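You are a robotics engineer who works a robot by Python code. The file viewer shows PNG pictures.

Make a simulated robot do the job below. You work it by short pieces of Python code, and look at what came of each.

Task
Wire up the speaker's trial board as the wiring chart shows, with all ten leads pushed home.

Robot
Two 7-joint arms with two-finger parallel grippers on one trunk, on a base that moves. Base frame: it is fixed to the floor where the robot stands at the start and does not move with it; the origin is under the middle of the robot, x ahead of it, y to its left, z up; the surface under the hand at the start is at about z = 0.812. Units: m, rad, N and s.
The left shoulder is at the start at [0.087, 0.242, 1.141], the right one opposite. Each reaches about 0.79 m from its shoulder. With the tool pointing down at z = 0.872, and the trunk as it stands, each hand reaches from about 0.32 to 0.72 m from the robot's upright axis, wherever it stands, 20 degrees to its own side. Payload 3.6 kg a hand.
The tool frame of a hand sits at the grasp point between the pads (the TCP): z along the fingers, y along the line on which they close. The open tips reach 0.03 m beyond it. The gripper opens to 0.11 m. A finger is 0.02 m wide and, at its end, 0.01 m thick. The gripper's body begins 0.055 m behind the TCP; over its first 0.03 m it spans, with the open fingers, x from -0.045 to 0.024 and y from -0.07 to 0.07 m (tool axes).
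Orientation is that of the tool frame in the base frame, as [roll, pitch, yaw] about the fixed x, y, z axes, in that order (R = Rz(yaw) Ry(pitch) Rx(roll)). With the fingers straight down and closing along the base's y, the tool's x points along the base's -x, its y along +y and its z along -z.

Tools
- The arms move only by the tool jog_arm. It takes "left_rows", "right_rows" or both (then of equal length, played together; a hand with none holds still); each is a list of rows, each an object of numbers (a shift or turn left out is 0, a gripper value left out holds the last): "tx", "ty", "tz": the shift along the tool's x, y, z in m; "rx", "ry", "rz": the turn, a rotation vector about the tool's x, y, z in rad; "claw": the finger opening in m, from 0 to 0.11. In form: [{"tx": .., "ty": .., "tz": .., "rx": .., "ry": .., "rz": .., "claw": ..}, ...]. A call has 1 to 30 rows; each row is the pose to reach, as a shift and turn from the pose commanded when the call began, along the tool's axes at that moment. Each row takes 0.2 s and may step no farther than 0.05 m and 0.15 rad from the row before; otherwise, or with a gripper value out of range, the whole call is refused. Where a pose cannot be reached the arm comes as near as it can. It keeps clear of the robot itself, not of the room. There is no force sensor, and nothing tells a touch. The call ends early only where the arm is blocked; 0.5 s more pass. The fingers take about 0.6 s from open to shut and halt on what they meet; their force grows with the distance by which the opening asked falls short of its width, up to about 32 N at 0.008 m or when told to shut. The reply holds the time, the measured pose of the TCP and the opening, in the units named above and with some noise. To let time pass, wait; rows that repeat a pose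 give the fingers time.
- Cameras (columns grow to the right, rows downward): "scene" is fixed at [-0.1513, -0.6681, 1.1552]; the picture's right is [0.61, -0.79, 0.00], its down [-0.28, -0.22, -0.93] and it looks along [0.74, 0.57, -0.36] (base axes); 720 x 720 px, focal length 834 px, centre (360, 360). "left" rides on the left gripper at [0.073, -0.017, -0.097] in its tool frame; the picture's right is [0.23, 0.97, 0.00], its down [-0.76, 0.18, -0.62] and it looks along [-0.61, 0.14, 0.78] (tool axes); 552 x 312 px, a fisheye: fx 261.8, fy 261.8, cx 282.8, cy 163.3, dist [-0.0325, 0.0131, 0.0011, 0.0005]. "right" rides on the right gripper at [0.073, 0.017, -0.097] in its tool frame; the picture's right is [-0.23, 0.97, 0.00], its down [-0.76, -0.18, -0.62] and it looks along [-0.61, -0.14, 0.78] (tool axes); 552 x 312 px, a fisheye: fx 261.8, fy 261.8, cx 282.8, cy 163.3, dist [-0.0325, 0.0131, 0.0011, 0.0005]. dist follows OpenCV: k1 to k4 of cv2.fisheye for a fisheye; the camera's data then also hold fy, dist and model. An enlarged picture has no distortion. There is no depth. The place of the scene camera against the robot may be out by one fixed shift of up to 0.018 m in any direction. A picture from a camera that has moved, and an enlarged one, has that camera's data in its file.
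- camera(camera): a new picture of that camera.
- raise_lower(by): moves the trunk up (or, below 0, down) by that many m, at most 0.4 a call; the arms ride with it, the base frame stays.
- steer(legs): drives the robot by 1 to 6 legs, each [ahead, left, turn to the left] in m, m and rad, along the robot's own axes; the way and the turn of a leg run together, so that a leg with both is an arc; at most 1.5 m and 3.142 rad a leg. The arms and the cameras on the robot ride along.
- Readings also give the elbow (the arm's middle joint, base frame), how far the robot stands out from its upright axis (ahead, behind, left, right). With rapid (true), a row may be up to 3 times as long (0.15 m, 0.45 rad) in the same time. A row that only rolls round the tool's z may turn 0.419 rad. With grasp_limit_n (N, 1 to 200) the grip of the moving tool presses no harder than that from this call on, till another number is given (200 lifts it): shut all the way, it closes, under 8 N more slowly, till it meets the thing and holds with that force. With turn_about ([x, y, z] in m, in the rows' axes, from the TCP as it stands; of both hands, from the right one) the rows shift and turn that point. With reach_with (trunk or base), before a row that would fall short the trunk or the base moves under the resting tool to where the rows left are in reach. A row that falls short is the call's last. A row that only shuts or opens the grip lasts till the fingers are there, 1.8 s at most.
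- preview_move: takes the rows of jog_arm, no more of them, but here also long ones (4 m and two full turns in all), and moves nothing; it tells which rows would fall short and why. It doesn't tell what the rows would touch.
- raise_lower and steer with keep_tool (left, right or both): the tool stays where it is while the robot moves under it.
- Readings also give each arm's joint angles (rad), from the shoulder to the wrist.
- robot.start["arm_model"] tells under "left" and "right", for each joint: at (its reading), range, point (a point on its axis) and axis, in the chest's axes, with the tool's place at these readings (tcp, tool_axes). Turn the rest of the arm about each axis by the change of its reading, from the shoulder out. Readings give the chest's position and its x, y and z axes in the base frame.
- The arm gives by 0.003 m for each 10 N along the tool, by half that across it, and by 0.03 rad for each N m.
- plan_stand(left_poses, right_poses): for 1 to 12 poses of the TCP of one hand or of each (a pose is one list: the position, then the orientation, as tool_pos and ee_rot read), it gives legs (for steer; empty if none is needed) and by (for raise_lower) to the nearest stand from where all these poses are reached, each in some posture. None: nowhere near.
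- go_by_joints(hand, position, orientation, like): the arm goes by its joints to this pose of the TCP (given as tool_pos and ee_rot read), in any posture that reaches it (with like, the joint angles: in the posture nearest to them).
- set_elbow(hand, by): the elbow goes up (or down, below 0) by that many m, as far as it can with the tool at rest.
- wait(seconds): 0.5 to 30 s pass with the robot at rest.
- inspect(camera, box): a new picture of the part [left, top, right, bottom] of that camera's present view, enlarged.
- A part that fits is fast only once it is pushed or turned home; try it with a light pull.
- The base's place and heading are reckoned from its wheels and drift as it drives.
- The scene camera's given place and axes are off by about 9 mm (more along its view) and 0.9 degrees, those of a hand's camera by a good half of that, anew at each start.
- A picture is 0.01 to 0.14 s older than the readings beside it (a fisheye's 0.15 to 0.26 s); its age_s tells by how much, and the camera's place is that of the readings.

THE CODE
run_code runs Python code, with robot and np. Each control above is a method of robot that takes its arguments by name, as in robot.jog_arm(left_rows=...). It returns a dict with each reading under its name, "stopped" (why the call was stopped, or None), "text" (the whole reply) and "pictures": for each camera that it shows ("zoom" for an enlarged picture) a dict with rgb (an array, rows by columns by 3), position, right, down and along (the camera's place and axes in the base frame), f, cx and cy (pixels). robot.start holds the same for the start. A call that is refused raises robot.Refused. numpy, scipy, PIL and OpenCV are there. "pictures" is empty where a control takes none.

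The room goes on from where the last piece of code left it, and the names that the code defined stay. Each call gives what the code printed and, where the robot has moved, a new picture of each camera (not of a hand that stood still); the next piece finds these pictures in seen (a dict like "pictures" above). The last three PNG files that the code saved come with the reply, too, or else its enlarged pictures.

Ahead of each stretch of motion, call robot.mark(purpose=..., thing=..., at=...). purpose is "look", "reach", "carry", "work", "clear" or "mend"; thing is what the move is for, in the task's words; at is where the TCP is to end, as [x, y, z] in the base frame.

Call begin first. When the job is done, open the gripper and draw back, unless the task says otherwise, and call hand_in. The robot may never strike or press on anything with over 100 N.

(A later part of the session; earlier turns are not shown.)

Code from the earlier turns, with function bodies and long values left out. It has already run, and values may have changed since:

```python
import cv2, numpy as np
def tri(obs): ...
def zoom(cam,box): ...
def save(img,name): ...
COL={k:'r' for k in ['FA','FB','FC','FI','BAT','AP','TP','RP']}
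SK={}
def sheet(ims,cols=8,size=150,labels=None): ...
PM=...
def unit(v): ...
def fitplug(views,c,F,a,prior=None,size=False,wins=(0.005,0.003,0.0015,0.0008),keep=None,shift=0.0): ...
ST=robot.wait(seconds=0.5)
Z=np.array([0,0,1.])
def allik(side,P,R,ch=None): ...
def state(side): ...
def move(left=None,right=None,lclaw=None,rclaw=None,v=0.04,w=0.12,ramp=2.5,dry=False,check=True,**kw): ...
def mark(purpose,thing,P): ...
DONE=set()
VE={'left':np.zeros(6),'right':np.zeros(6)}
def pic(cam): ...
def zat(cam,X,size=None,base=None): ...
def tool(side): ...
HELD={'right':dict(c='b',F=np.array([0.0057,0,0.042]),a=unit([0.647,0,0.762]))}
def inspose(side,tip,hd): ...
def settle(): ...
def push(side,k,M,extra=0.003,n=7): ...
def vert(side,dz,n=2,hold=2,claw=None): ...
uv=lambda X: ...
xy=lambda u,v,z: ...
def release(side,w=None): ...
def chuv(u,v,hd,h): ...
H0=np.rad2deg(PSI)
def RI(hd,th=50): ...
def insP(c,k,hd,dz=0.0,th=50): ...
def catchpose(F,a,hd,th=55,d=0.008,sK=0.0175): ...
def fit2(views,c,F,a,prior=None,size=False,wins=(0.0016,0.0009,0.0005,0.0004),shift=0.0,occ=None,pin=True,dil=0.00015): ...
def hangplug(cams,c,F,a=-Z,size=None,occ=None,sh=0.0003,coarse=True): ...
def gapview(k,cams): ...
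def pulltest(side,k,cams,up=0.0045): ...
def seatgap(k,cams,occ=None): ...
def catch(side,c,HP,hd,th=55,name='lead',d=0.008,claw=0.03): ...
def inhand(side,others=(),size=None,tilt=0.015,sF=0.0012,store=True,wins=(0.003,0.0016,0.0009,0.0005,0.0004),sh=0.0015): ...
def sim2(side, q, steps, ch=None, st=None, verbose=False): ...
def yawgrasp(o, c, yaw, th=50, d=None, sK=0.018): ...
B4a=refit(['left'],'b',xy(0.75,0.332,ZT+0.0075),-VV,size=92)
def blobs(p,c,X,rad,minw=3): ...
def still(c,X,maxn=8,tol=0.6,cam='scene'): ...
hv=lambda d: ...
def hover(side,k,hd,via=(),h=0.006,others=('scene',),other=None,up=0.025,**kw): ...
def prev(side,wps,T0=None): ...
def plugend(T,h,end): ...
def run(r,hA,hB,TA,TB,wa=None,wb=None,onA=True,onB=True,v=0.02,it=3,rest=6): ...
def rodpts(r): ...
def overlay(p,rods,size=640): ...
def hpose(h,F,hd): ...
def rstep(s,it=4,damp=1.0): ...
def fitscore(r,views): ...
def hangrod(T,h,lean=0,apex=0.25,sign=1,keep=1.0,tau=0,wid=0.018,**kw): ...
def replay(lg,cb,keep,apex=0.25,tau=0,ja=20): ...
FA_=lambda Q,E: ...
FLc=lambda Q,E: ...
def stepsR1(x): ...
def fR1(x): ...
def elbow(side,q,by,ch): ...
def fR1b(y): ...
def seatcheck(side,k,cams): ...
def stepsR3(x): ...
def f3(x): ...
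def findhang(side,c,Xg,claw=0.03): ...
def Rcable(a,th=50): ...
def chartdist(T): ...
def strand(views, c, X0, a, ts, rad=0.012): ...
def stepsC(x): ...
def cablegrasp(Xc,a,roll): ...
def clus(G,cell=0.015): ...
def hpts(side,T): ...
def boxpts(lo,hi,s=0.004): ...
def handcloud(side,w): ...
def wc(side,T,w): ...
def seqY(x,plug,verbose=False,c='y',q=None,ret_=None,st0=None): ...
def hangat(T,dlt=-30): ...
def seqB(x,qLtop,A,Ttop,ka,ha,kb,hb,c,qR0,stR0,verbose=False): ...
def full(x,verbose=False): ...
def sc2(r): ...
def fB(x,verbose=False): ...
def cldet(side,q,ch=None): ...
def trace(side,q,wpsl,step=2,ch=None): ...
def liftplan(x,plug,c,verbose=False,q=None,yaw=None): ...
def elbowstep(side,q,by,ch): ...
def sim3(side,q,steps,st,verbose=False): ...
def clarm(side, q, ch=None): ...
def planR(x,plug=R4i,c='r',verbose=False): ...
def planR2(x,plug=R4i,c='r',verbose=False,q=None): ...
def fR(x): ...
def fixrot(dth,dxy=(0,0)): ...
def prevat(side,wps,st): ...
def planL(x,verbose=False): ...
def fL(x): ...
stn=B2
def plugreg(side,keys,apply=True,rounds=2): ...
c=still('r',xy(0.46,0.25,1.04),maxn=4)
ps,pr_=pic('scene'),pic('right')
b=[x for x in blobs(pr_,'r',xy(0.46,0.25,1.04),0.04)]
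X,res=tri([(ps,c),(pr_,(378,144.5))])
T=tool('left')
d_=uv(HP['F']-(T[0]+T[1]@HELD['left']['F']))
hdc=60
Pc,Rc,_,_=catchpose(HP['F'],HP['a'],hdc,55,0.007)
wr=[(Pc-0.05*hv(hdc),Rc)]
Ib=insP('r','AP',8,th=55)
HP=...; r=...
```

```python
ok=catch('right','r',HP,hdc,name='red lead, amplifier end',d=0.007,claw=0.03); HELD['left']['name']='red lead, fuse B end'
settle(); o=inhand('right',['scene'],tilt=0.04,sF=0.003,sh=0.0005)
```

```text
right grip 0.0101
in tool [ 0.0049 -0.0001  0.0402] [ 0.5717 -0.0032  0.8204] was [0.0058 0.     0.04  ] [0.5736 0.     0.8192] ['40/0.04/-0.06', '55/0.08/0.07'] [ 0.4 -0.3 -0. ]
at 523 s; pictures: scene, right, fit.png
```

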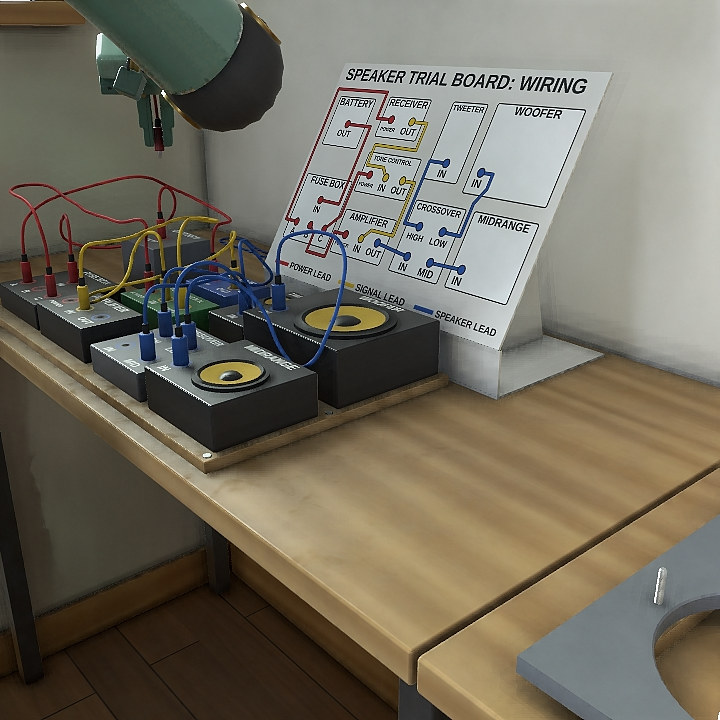

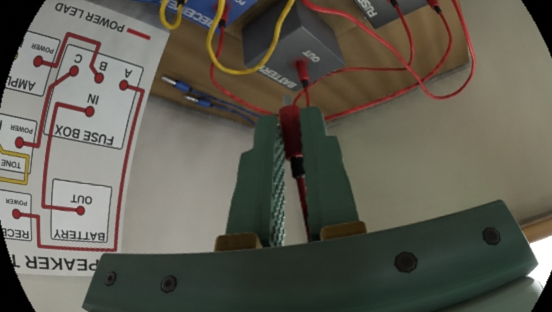

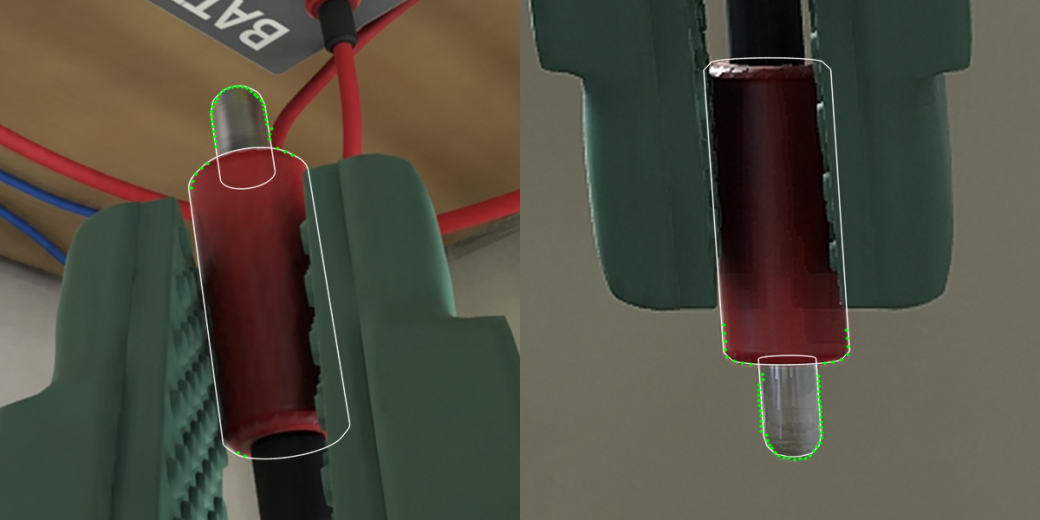

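```python
VE['right']*=0; VE['left']*=0
hold=[(xy(0.45,0.39,1.30),RI(-28)),(xy(0.45,0.43,1.10),RI(-20))]
M=hover('right','AP',3,via=[(xy(0.39,0.265,1.035),RI(22,55)),(xy(0.332,0.276,0.985),RI(3,55))],other=hold,h=0.005,up=0.03)
```

```text
go     err 0.0000 mg 0.21 cl 9.000 q2 0.25 [ 0.57 -0.16 -1.24  1.34  0.48 -1.99  2.16] tcp [0.33  0.276 0.904] elb [ 0.22 -0.02  1.06]
  go     err 0.0000 mg 0.55 cl 0.046 q2 0.79 [ 1.16  0.79 -1.17  1.68  1.48 -1.14  0.45] tcp [0.45 0.43 1.1 ] elb [0.07 0.58 1.23]
left P [0.5268 0.3285 1.1006] z [ 0.5461 -0.3409 -0.7652] grip 0.0105 q [1.166, 0.792, -1.169, 1.693, 1.48, -1.145, 0.457] elb [0.1717, 0.5614, 1.2262]
   err mm [-1.4259 -0.6572  0.5875] rot mrad [-0.5763 -1.1069 -3.6315]
right P [0.3801 0.2045 0.9042] z [ 0.5657 -0.087  -0.82  ] grip 0.0104 q [0.578, -0.152, -1.257, 1.346, 0.503, -1.995, 2.182] elb [0.2126, -0.0513, 1.0629]
   err mm [ 0.5039  1.3956 -0.0068] rot mrad [ 3.319  -1.2188 -4.4724]
loc ['FB', 'AP', 'AO', 'XI'] [-1.7 -0.6 -0.6 -0.1  0.8  1.8] res [0.02 0.02 0.02 0.01]
right ring q 0.92 off [-0.    0.03  0.  ]
scene ring q 0.85 off [-0.06 -0.1   0.  ]
along the ray: 0.6 mm [23, 34, 34, 29, 21, 30, 36, 39, 61, 91, 127, 190, 188, 73, 61, 55, 57, 60, 69, 61, 51]
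tip - socket mm [0.17 0.89 4.32] axis [ 0.0199  0.001  -0.9998] in tool [0.0043 0.0003 0.0404] [0.5554 0.0012 0.8316] was [ 0.0049 -0.0001  0.0402] ['29/0.06/-0.05', '48/0.04/-0.08'] [ 0. -0.  0.]
at 526 s; pictures: scene, right, left, meas.png
```

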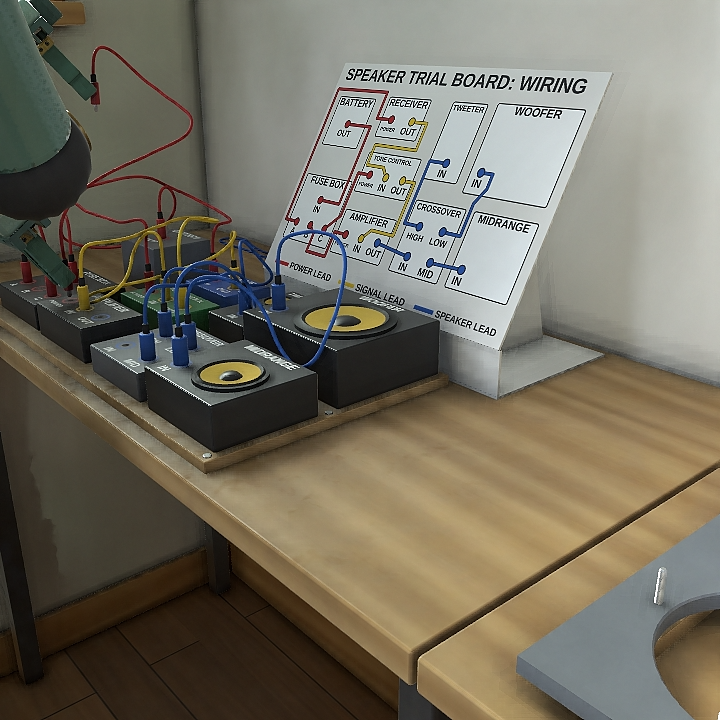

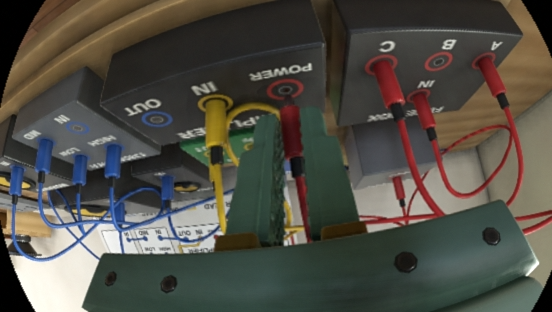

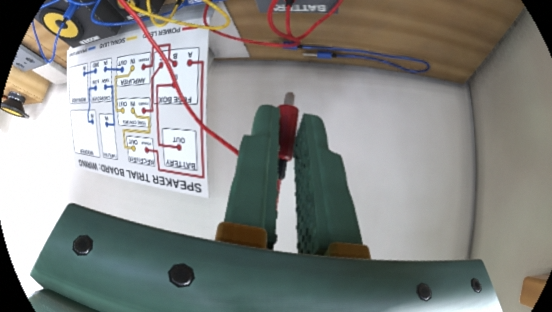

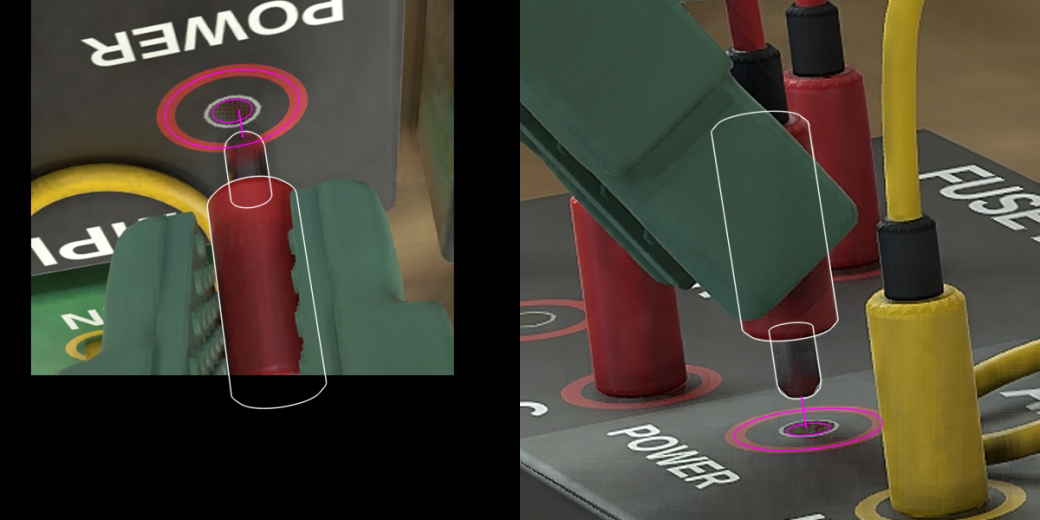

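```python
r=push('right','AP',M,extra=0.0055,n=5)
seatcheck('right','AP',['scene'])
```

```text
asked [  0.728   -0.8467 -18.7416] reading moved [ -0.3  -0.2 -11.9] grip 0.0103
AP scene F - socket [-0.07  0.04 -0.2 ] ['17/0.03/-0.01']
at 529 s; pictures: scene, right, seat.png
```

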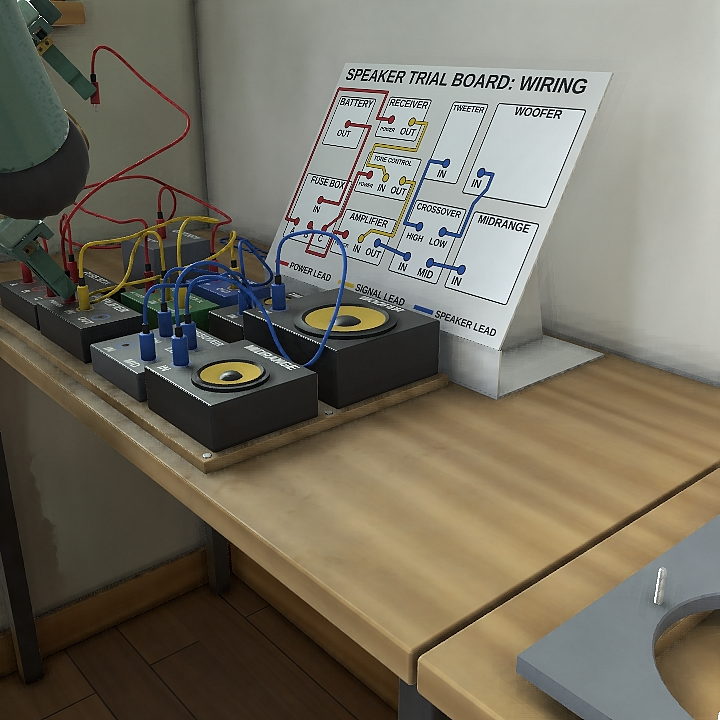

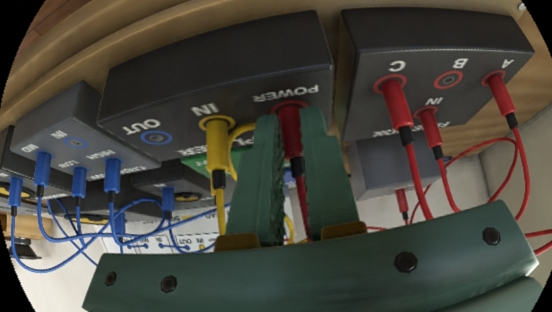

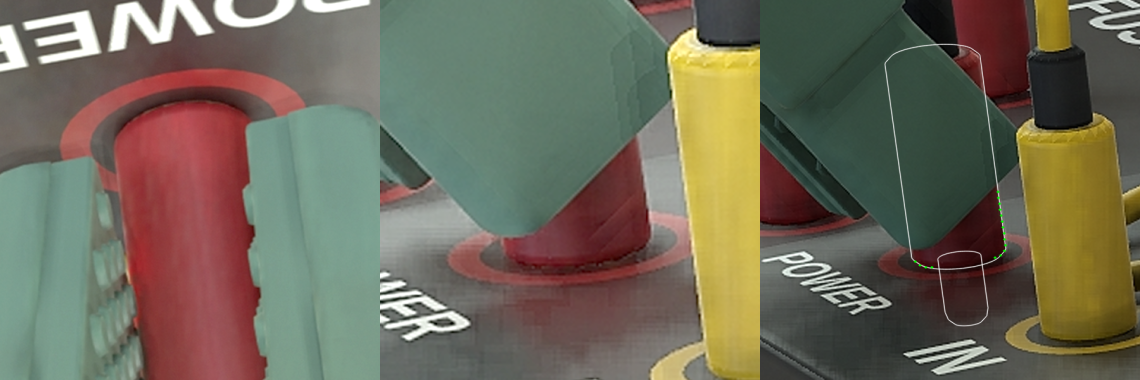

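```python
pulltest('right','AP',['right','scene'],up=0.0065); print(ST['right_tool_pos'])
B4a['a']=unit(xy(-0.03,-1,0))
for yaw in (20,-20):
    (Pg,Rg),_=yawgrasp(B4a,'b',yaw); print(yaw,uv(Pg),uv(Pg-0.23*Rg[:,2]))
for st in [(0.095,0.13,-16,0.18),(0.095,0.13,-16,0.12),(0.095,0.13,-25,0.12),(0.095,0.13,-25,0.18),(0.095,0.11,-10,0.06)]:
    (Pg,Rg),_=yawgrasp(B4a,'b',20); Q,E,m=allik('left',Pg,Rg,chuv(*st))
    print(st,len(Q), [(np.round(Q[i],2).tolist(),round(m[i],2),np.round(uv(E[i]),2).tolist()) for i in np.argsort(-m)[:2]])
```

```text
reading moved [ 0.6 -1.2  0.7]
[0.3741, 0.2171, 0.8913]
20 [0.7421 0.3645 0.8284] [0.6869 0.5318 0.9763]
-20 [0.7553 0.3641 0.8284] [0.8205 0.5278 0.9763]
(0.095, 0.13, -16, 0.18) 0 []
(0.095, 0.13, -16, 0.12) 176 [([0.76, 0.49, 0.09, 0.48, -2.35, 1.54, -2.2], np.float64(0.44), [0.44, 0.44, 1.07]), ([0.76, 0.5, 0.04, 0.48, -2.29, 1.52, -2.19], np.float64(0.44), [0.44, 0.44, 1.07])]
(0.095, 0.13, -25, 0.12) 176 [([0.43, 0.67, 0.11, 0.79, -2.07, 1.49, -2.06], np.float64(0.75), [0.43, 0.46, 1.04]), ([0.43, 0.69, 0.06, 0.79, -2.01, 1.46, -2.04], np.float64(0.75), [0.43, 0.46, 1.05])]
(0.095, 0.13, -25, 0.18) 0 []
(0.095, 0.11, -10, 0.06) 175 [([0.8, 0.58, -0.26, 0.77, -2.09, 1.54, -1.96], np.float64(0.74), [0.42, 0.47, 1.01]), ([0.81, 0.6, -0.32, 0.77, -2.04, 1.52, -1.95], np.float64(0.74), [0.42, 0.47, 1.01])]
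at 531 s; pictures: scene, seat.png
```

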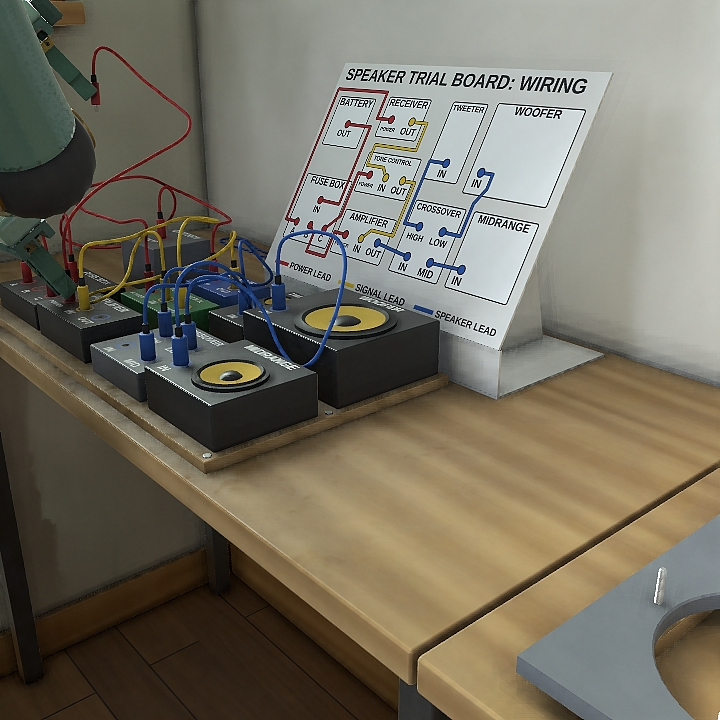

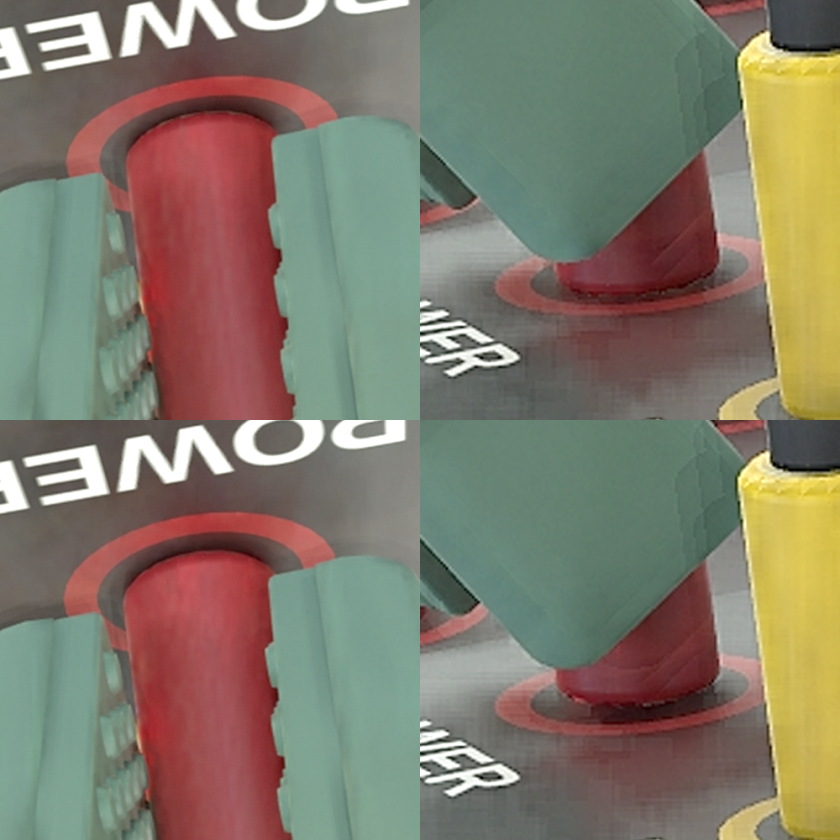

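```python
ims=seatgap('AP',['scene'],occ=[(tool('right'),0.0115)]); save(sheet(ims,1,600),'seat.png')
print(uv(tool('right')[0]),uv(state('right')[0]))
```

```text
AP scene F - socket [ 0.05 -0.03  0.65] ['18/0.02/-0.00']
right P [0.3791 0.2027 0.8921] z [ 0.5405 -0.0863 -0.8369] grip 0.0103 q [0.592, -0.147, -1.272, 1.311, 0.529, -1.958, 2.178] elb [0.2127, -0.0514, 1.0641]
[0.3298 0.2758 0.8921] [0.3298 0.2758 0.8921]
at 531 s; pictures: seat.png
```

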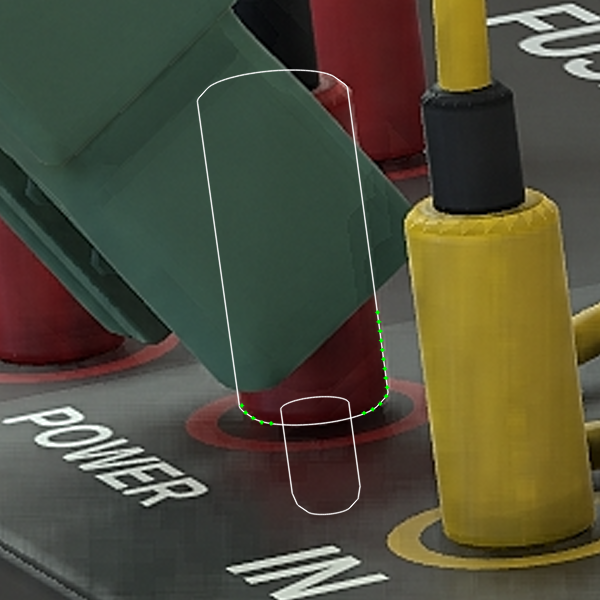

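```python
mark('mend','red lead, amplifier end, pressed home again',tool('right')[0]-[0,0,0.001])
z0=tool('right')[0][2]; vert('right',-0.0076,n=3,hold=3); seatcheck('right','AP',['scene']); print((tool('right')[0][2]-z0)*1000)
```

```text
reading moved [-0.2  0.7 -1.3]
AP scene F - socket [-0.04  0.03 -0.14] ['15/0.02/-0.01']
-2.5363621419426385
at 532 s; pictures: scene, seat.png
```

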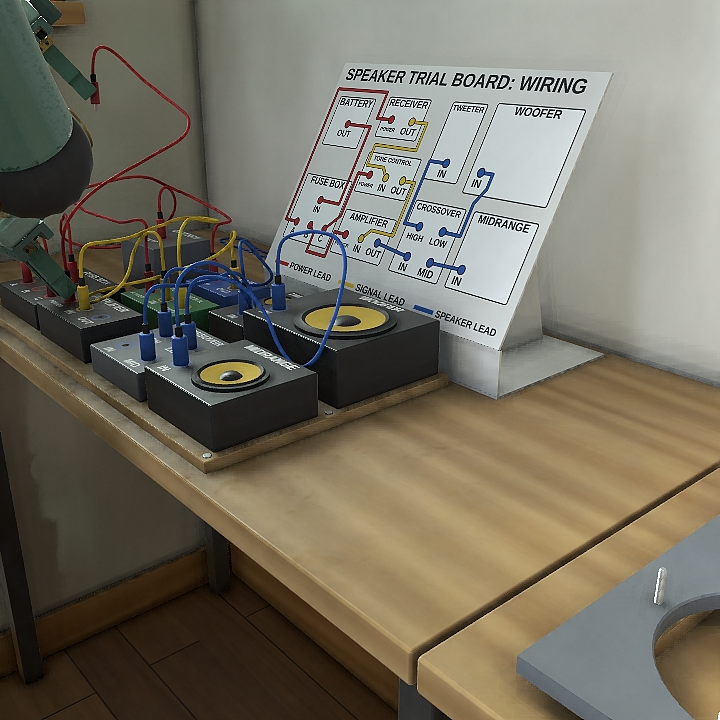

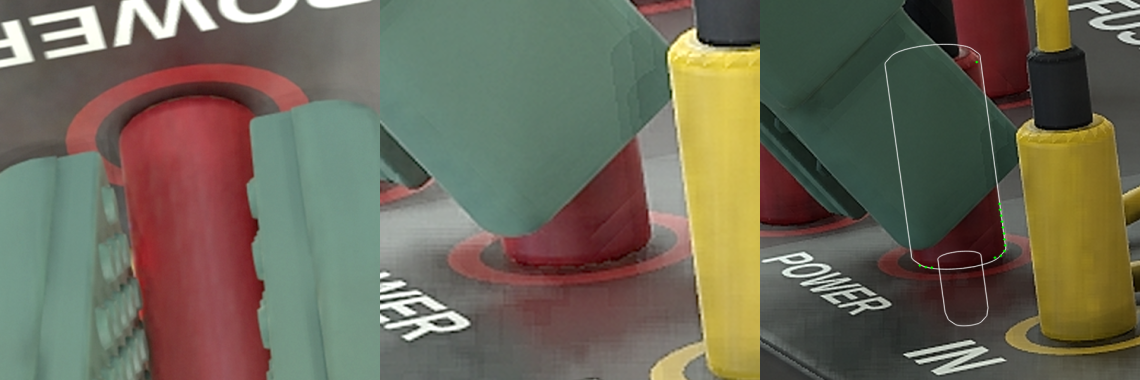

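```python
def zavg(side,n=8): return np.mean([tool(side)[0][2] for _ in range(n)])
z1=zavg('right'); mark('work','light pull on the red lead, amplifier end',tool('right')[0]+[0,0,0.001])
vert('right',0.0062); z2=zavg('right'); ims=seatgap('AP',['scene'],occ=[(tool('right'),0.0115)]); print((z2-z1)*1000)
save(sheet(gapview('AP',['right','scene'])+ims,3,420),'seat.png')
```

```text
reading moved [ 0.6 -0.6 -0.4]
AP scene F - socket [ 0.02 -0.01 -0.08] ['18/0.03/0.03']
1.8308865465759272
at 533 s; pictures: scene, seat.png
```

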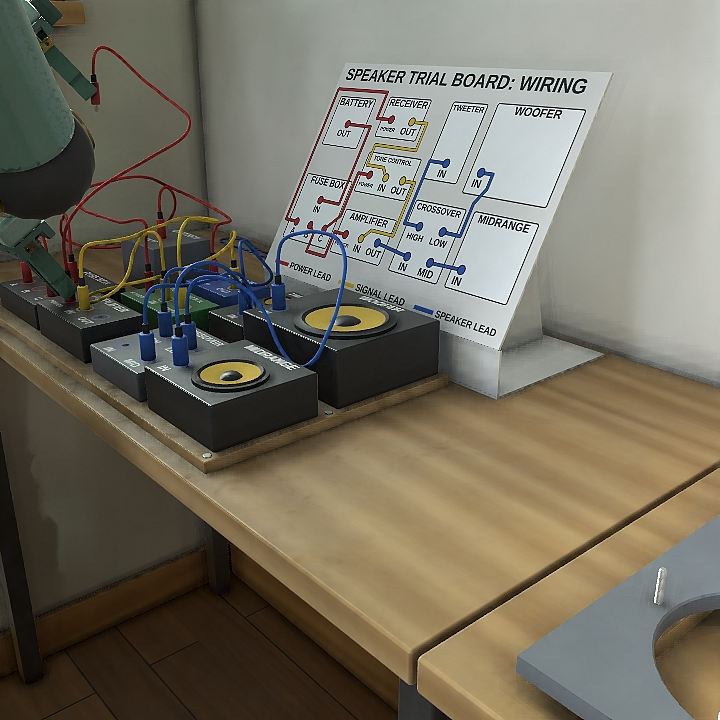

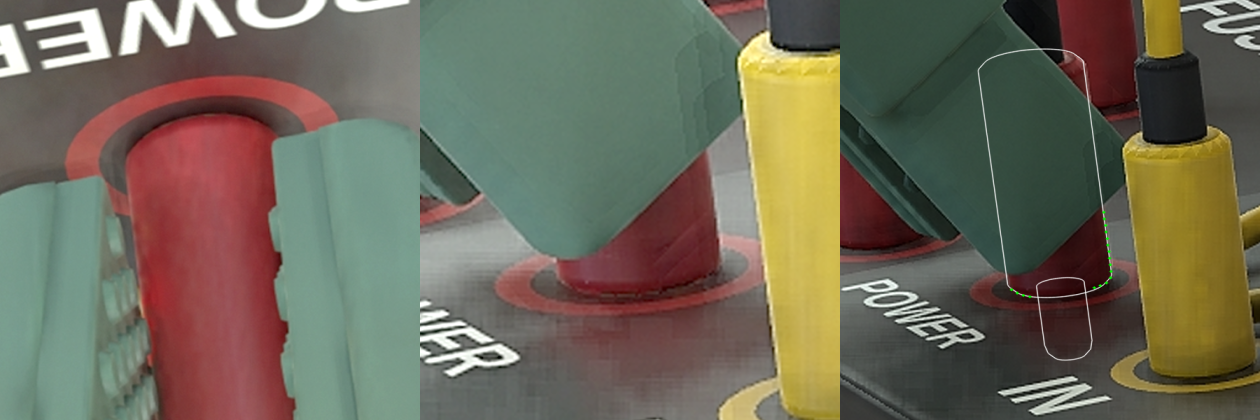

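```python
v1=gapview('AP',['right','scene']); vert('right',0.0012,n=1,hold=2); ims=seatgap('AP',['scene'],occ=[(tool('right'),0.0115)])
save(sheet(v1+gapview('AP',['right','scene']),2,420),'seat.png')
```

```text
reading moved [-0.7 -0.6  2. ]
AP scene F - socket [ 0.05 -0.03  1.25] ['17/0.03/0.01']
at 534 s; pictures: scene, seat.png
```

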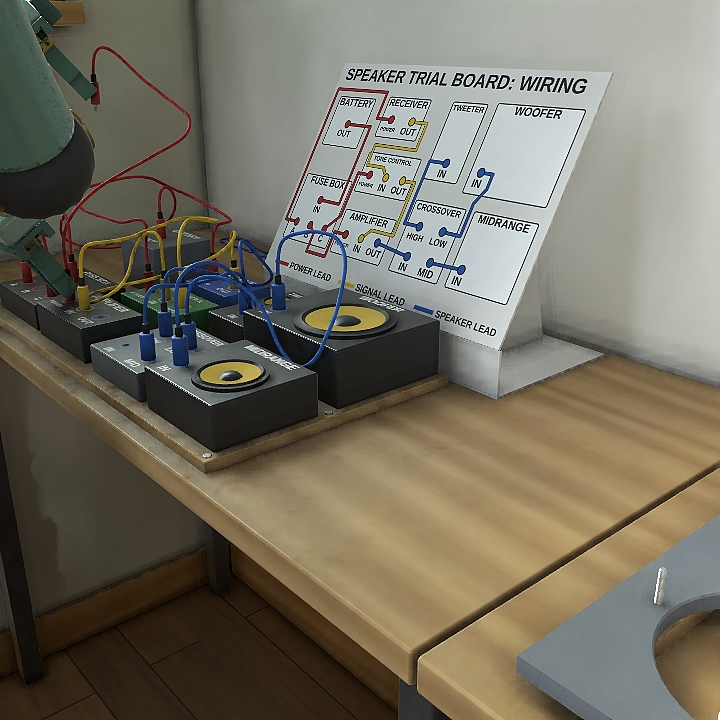

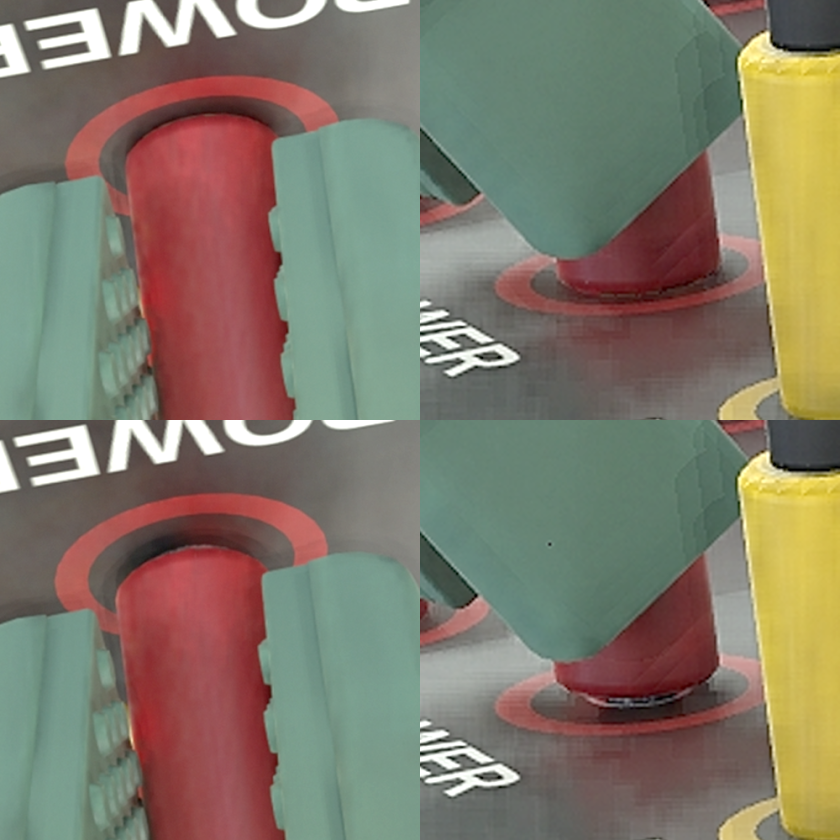

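```python
mark('mend','red lead, amplifier end, pressed home again',tool('right')[0]-[0,0,0.0013])
def gap(k,side):
    c=COL[k]; z=zat('scene',SK[k]+[0,0,0.015]); o=fit2([z],c,SK[k]+[0,0,0.0004],-Z,prior=lambda F,a:np.r_[(F-SK[k])[:2]/0.0002,a[:2]/0.003],pin=False,occ=[(tool(side),2*PM[c]['r']-0.0005)],wins=(0.0012,0.0006,0.0004)); return np.round((o['F']-SK[k])*1000,2),o['vis'][0]
print(gap('AP','right')[0]); vs=[]
for dz in (-0.0013,-0.0013):
    vert('right',dz,n=1,hold=1); g,v=gap('AP','right'); vs.append(v); print(g)
save(sheet(vs,2,450),'seat.png')
```

```text
[ 0.06 -0.04  1.24]
reading moved [-0.2  0.1 -0.1]
[ 0.02 -0.01  1.2 ]
reading moved [-0.3  0.  -0.1]
[ 0.02 -0.01  1.13]
at 536 s; pictures: scene, seat.png
```

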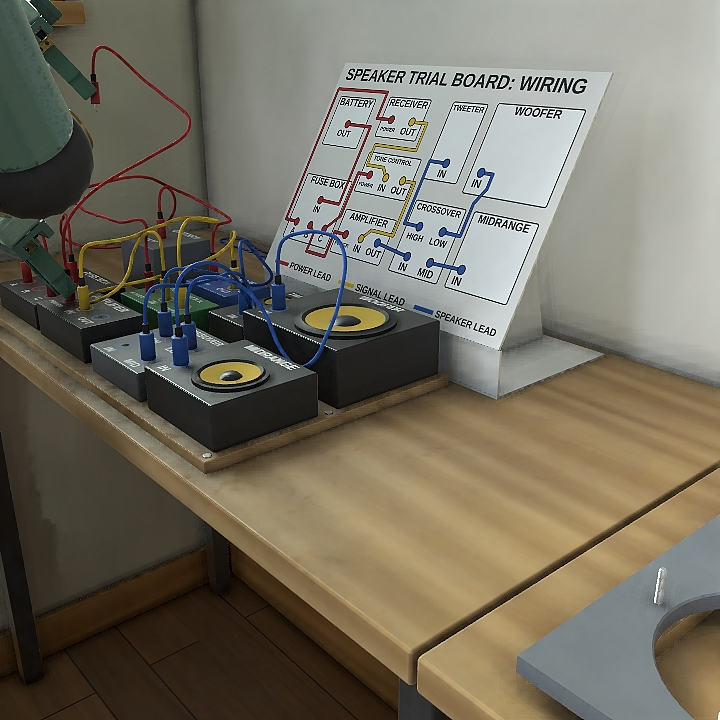

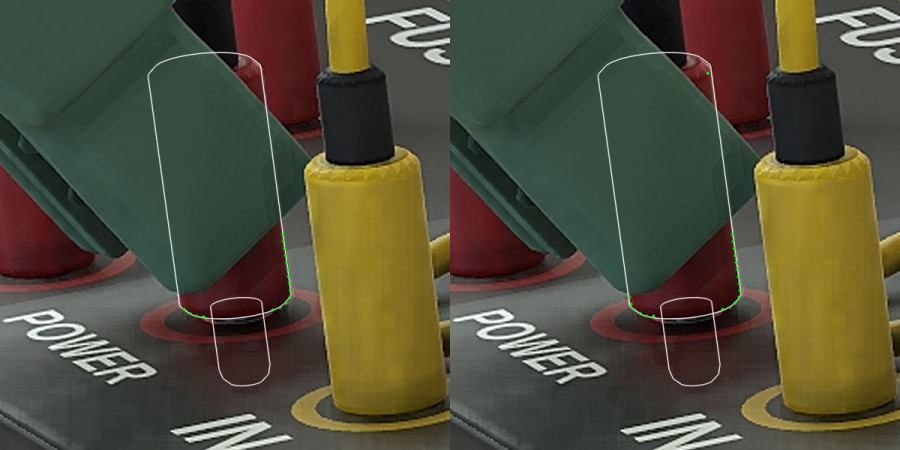

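```python
vert('right',-0.0054,n=2,hold=3); g,v0=gap('AP','right'); print(g)
vert('right',0.0042,n=2,hold=2); g,v1=gap('AP','right'); print(g); save(sheet([v0,v1]+gapview('AP',['right']),3,450),'seat.png')
```

```text
reading moved [ 0.5  0.4 -2.7]
[-0.05  0.03 -0.1 ]
reading moved [0.3 0.  0.2]
[-0.02  0.01 -0.16]
at 538 s; pictures: scene, seat.png
```

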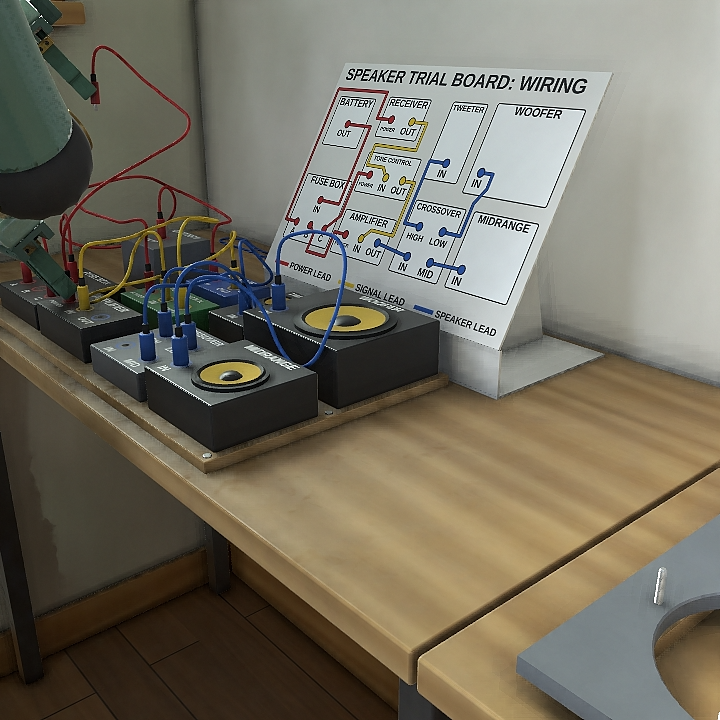

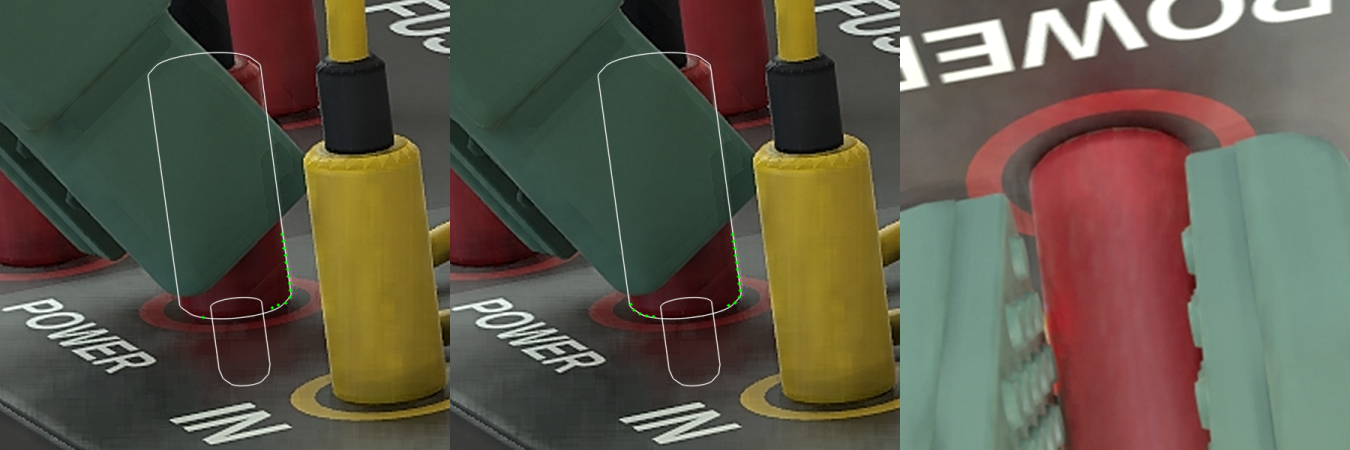

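```python
DONE.add('AP'); T=tool('right')
wr=[(T[0]-0.04*T[1][:,2],T[1]),(xy(0.305,0.262,0.99),RI(8,55)),(xy(0.37,0.16,1.07),RI(30,53)),(xy(0.435,0.07,1.09),RI(49,50))]
wl=[(xy(0.42,0.425,1.09),RI(-15)),(xy(0.35,0.40,1.05),RI(-4))]
a=sim2('right',ST['right_joint angles'],[('go',wr)],st=stn,verbose=True); b=sim2('left',ST['left_joint angles'],[('go',wl)],st=stn,verbose=True)
mark('clear','red lead, amplifier end',wr[-1][0]); release('right'); VE['right']*=0; VE['left']*=0
mark('carry','red lead, fuse B end',wl[-1][0])
r=move(left=wl,right=wr,rclaw=([0,0.3,0.7,1],[0.021,0.021,0.03,0.03]),v=0.035,ramp=(2.5,3)); settle()
ims=seatgap('AP',['scene']); save(sheet([zoom('scene',[0,110,220,330])['rgb']]+ims,2,700),'v.png')
```

```text
go     err 0.0000 mg 0.20 cl 9.000 q2 0.75 [ 0.57  0.75 -0.68  2.3   1.18 -1.7   1.04] tcp [0.435 0.07  1.09 ] elb [ 0.29 -0.28  1.12]
  go     err 0.0000 mg 0.37 cl 0.028 q2 0.95 [ 0.95  0.95 -1.22  2.14  0.99 -1.27  1.18] tcp [0.35 0.4  1.05] elb [0.   0.59 1.2 ]
right grip 0.0212
left P [0.4247 0.321  1.0506] z [ 0.6185 -0.1725 -0.7666] grip 0.0102 q [0.934, 0.944, -1.203, 2.143, 1.002, -1.279, 1.173] elb [0.1112, 0.5862, 1.2015]
   err mm [0.4544 0.8574 0.6346] rot mrad [0.5094 0.8112 2.9263]
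right P [ 0.4421 -0.0186  1.0907] z [ 0.5068  0.3926 -0.7675] grip 0.0295 q [0.571, 0.74, -0.67, 2.292, 1.194, -1.707, 1.03] elb [0.2325, -0.3206, 1.123]
   err mm [1.9376 1.6534 0.6931] rot mrad [2.3701 4.6338 3.7757]
AP scene F - socket [ 0.01 -0.01 -0.32] ['67/0.03/-0.09']
at 542 s; pictures: scene, right, left, v.png
```

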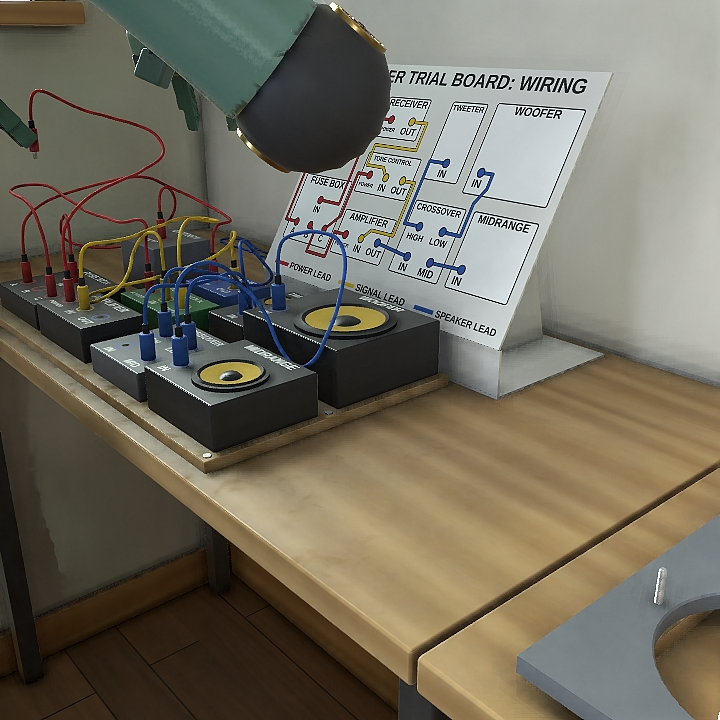

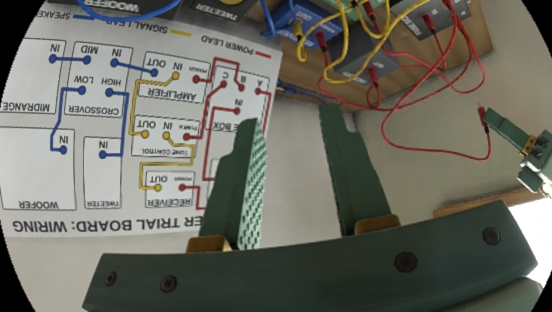

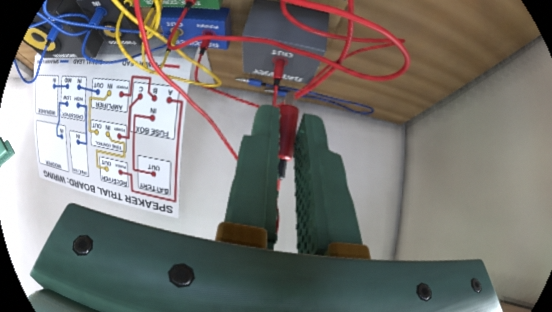

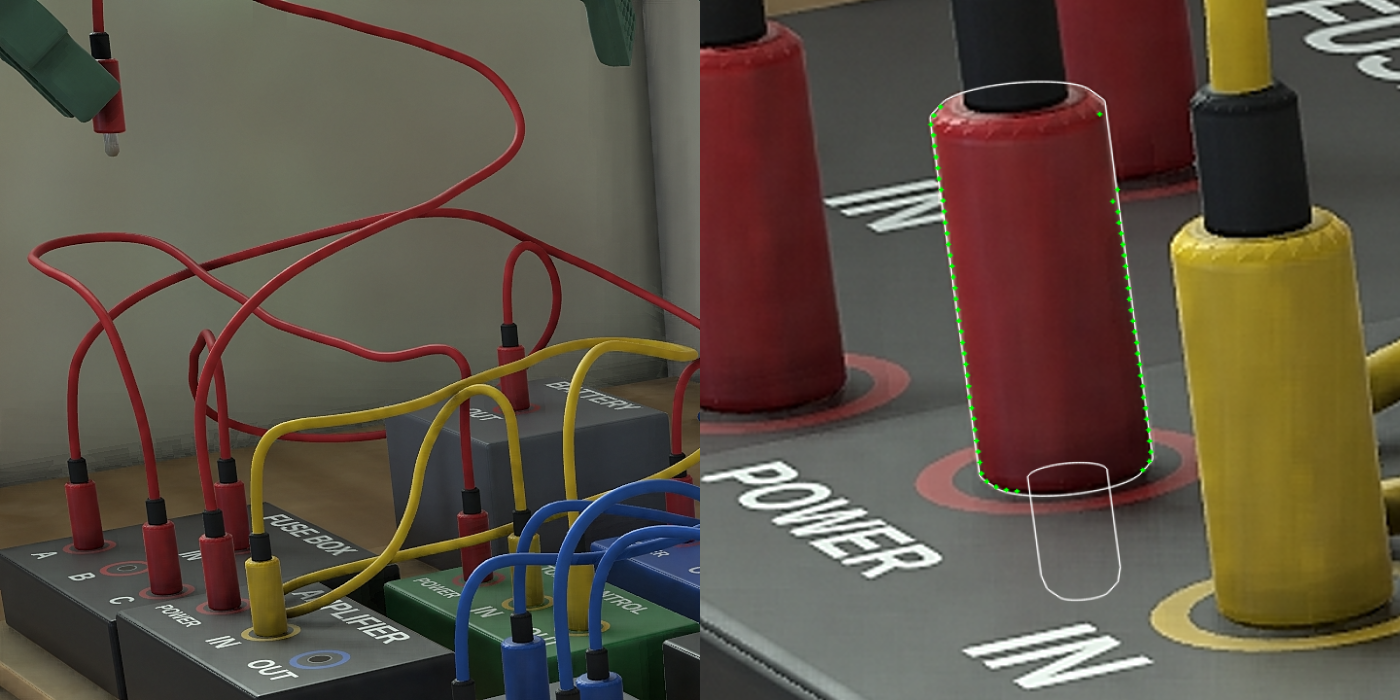

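```python
for hd in (-10,0,10):
    Ph,Rh=inspose('left',SK['FB']+[0,0,0.005],H0+hd); wl=[(Ph+xy(-0.012,0.004,0.10),Rh),(Ph+xy(-0.02,0,0.05),Rh),(Ph+xy(-0.012,0,0.014),Rh),(Ph,Rh)]
    print(hd,np.round(uv(Ph),3)); b=sim2('left',ST['left_joint angles'],[('go',wl)],st=stn,verbose=True); print(prev('left',wl))
trace('left',ST['left_joint angles'],[wl],step=1)
```

```text
-10 [0.326 0.384 0.895]
  go     err 0.0000 mg 0.36 cl 0.030 q2 0.99 [ 0.66  0.85 -1.31  1.86  0.56 -0.84  1.01] tcp [0.326 0.384 0.895] elb [-0.02  0.56  1.14]
every row is in reach
0 [0.326 0.38  0.895]
  go     err 0.0000 mg 0.33 cl 0.030 q2 0.95 [ 0.64  0.81 -1.31  1.89  0.46 -1.02  1.3 ] tcp [0.326 0.38  0.895] elb [-0.01  0.55  1.13]
every row is in reach
10 [0.326 0.376 0.895]
  go     err 0.0000 mg 0.32 cl 0.030 q2 0.94 [ 0.64  0.75 -1.33  1.9   0.43 -1.22  1.56] tcp [0.326 0.376 0.895] elb [-0.    0.54  1.12]
every row is in reach
[0.35 0.4  1.05] 0.03 sill 0 [0.   0.59 1.2 ] mg 0.37
[0.344 0.397 1.041] 0.033 sill 0 [0.   0.59 1.19] mg 0.35
[0.332 0.39  1.023] 0.039 sill 0 [-0.    0.58  1.18] mg 0.33
[0.321 0.384 1.005] 0.047 sill 0 [-0.    0.57  1.16] mg 0.32
[0.312 0.379 0.981] 0.055 sill 0 [-0.01  0.57  1.15] mg 0.34
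[0.308 0.377 0.955] 0.062 sill 0 [-0.01  0.56  1.14] mg 0.39
[0.309 0.376 0.929] 0.07 sill 0 [-0.01  0.55  1.13] mg 0.46
[0.318 0.376 0.905] 0.081 sill 0 [-0.01  0.55  1.12] mg 0.56
[0.326 0.376 0.895] 0.087 sill 0 [-0.    0.54  1.12] mg 0.61
--
at 542 s; pictures: scene
```

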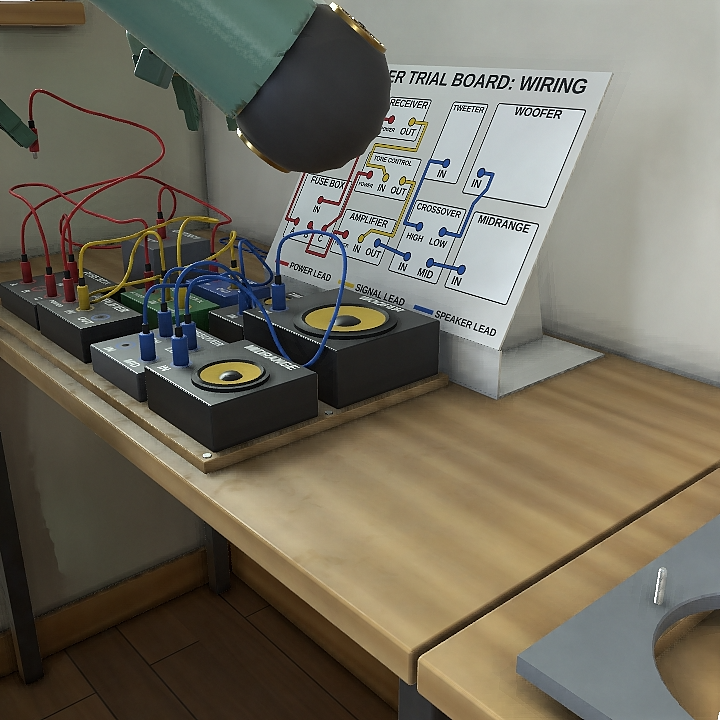

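```python
Ph,Rh=inspose('left',SK['FB']+[0,0,0.005],H0+4)
M=hover('left','FB',4,via=[(Ph+xy(-0.018,0.003,0.135),Rh),(Ph+xy(-0.022,0,0.06),Rh),(Ph+xy(-0.014,0,0.014),Rh)],h=0.005,up=0,v=0.028)
```

```text
go     err 0.0000 mg 0.26 cl 0.030 q2 0.95 [ 0.65  0.79 -1.33  1.9   0.44 -1.1   1.42] tcp [0.326 0.378 0.895] elb [-0.01  0.55  1.13]
left P [0.395  0.3025 0.8955] z [ 0.637  -0.0869 -0.766 ] grip 0.0102 q [0.641, 0.787, -1.326, 1.904, 0.436, -1.105, 1.419] elb [0.0905, 0.5487, 1.1224]
   err mm [-0.9476 -1.5034  0.6687] rot mrad [ 0.6267 -1.7029 -0.8734]
loc ['FB', 'AO'] [-0.1  0.4 -1.  -3.7  1.1  3.1] res [0.02 0.02]
left ring q 0.92 off [ 0.03 -0.05  0.  ]
scene ring q 0.48 off [-0.02 -0.03  0.  ]
along the ray: 0.8 mm [41, 35, 36, 35, 37, 50, 53, 54, 53, 73, 139, 218, 265, 190, 117, 75, 59, 65, 70, 78, 83]
tip - socket mm [-1.34 -0.61  4.29] axis [-0.0299 -0.0065 -0.9995] in tool [ 0.0047 -0.0002  0.0409] [ 0.6642 -0.0072  0.7475] was [ 0.004  -0.0007  0.0414] ['31/0.01/-0.08', '54/0.03/-0.10'] [-0.01 -0.   -0.04]
at 546 s; pictures: scene, left, meas.png
```

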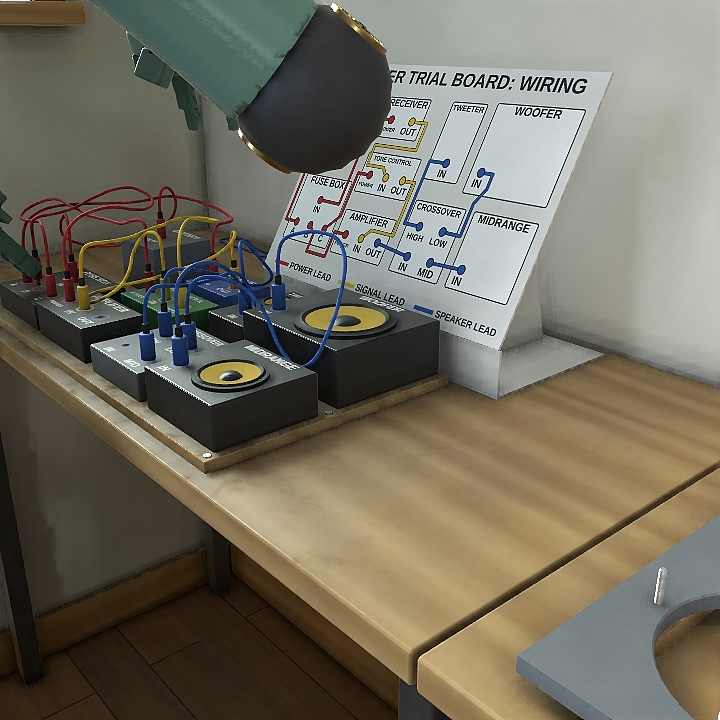

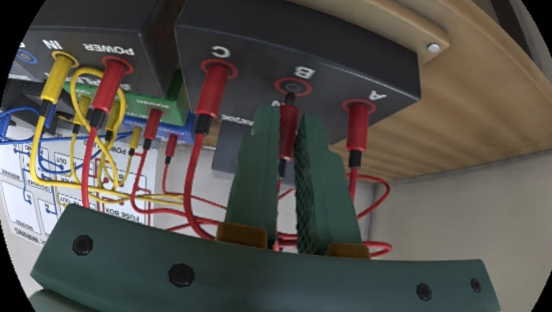

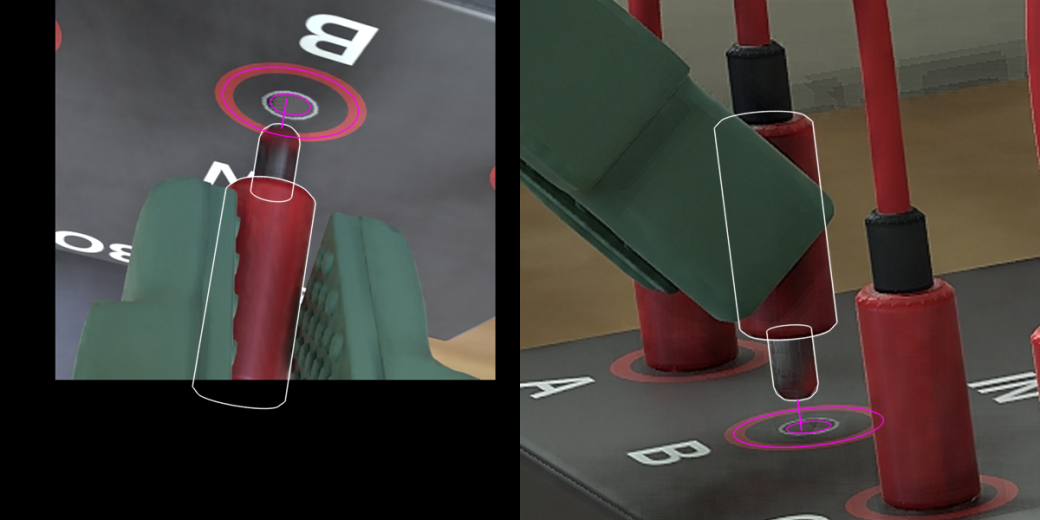

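```python
r=push('left','FB',M,extra=0.0055,n=5)
seatcheck('left','FB',['scene'])
```

```text
asked [  0.0426   0.3293 -19.7486] reading moved [ -2.    0.  -15.1] grip 0.0102
FB scene F - socket [ 0.07 -0.04 -0.22] ['27/0.04/0.01']
at 548 s; pictures: scene, left, seat.png
```

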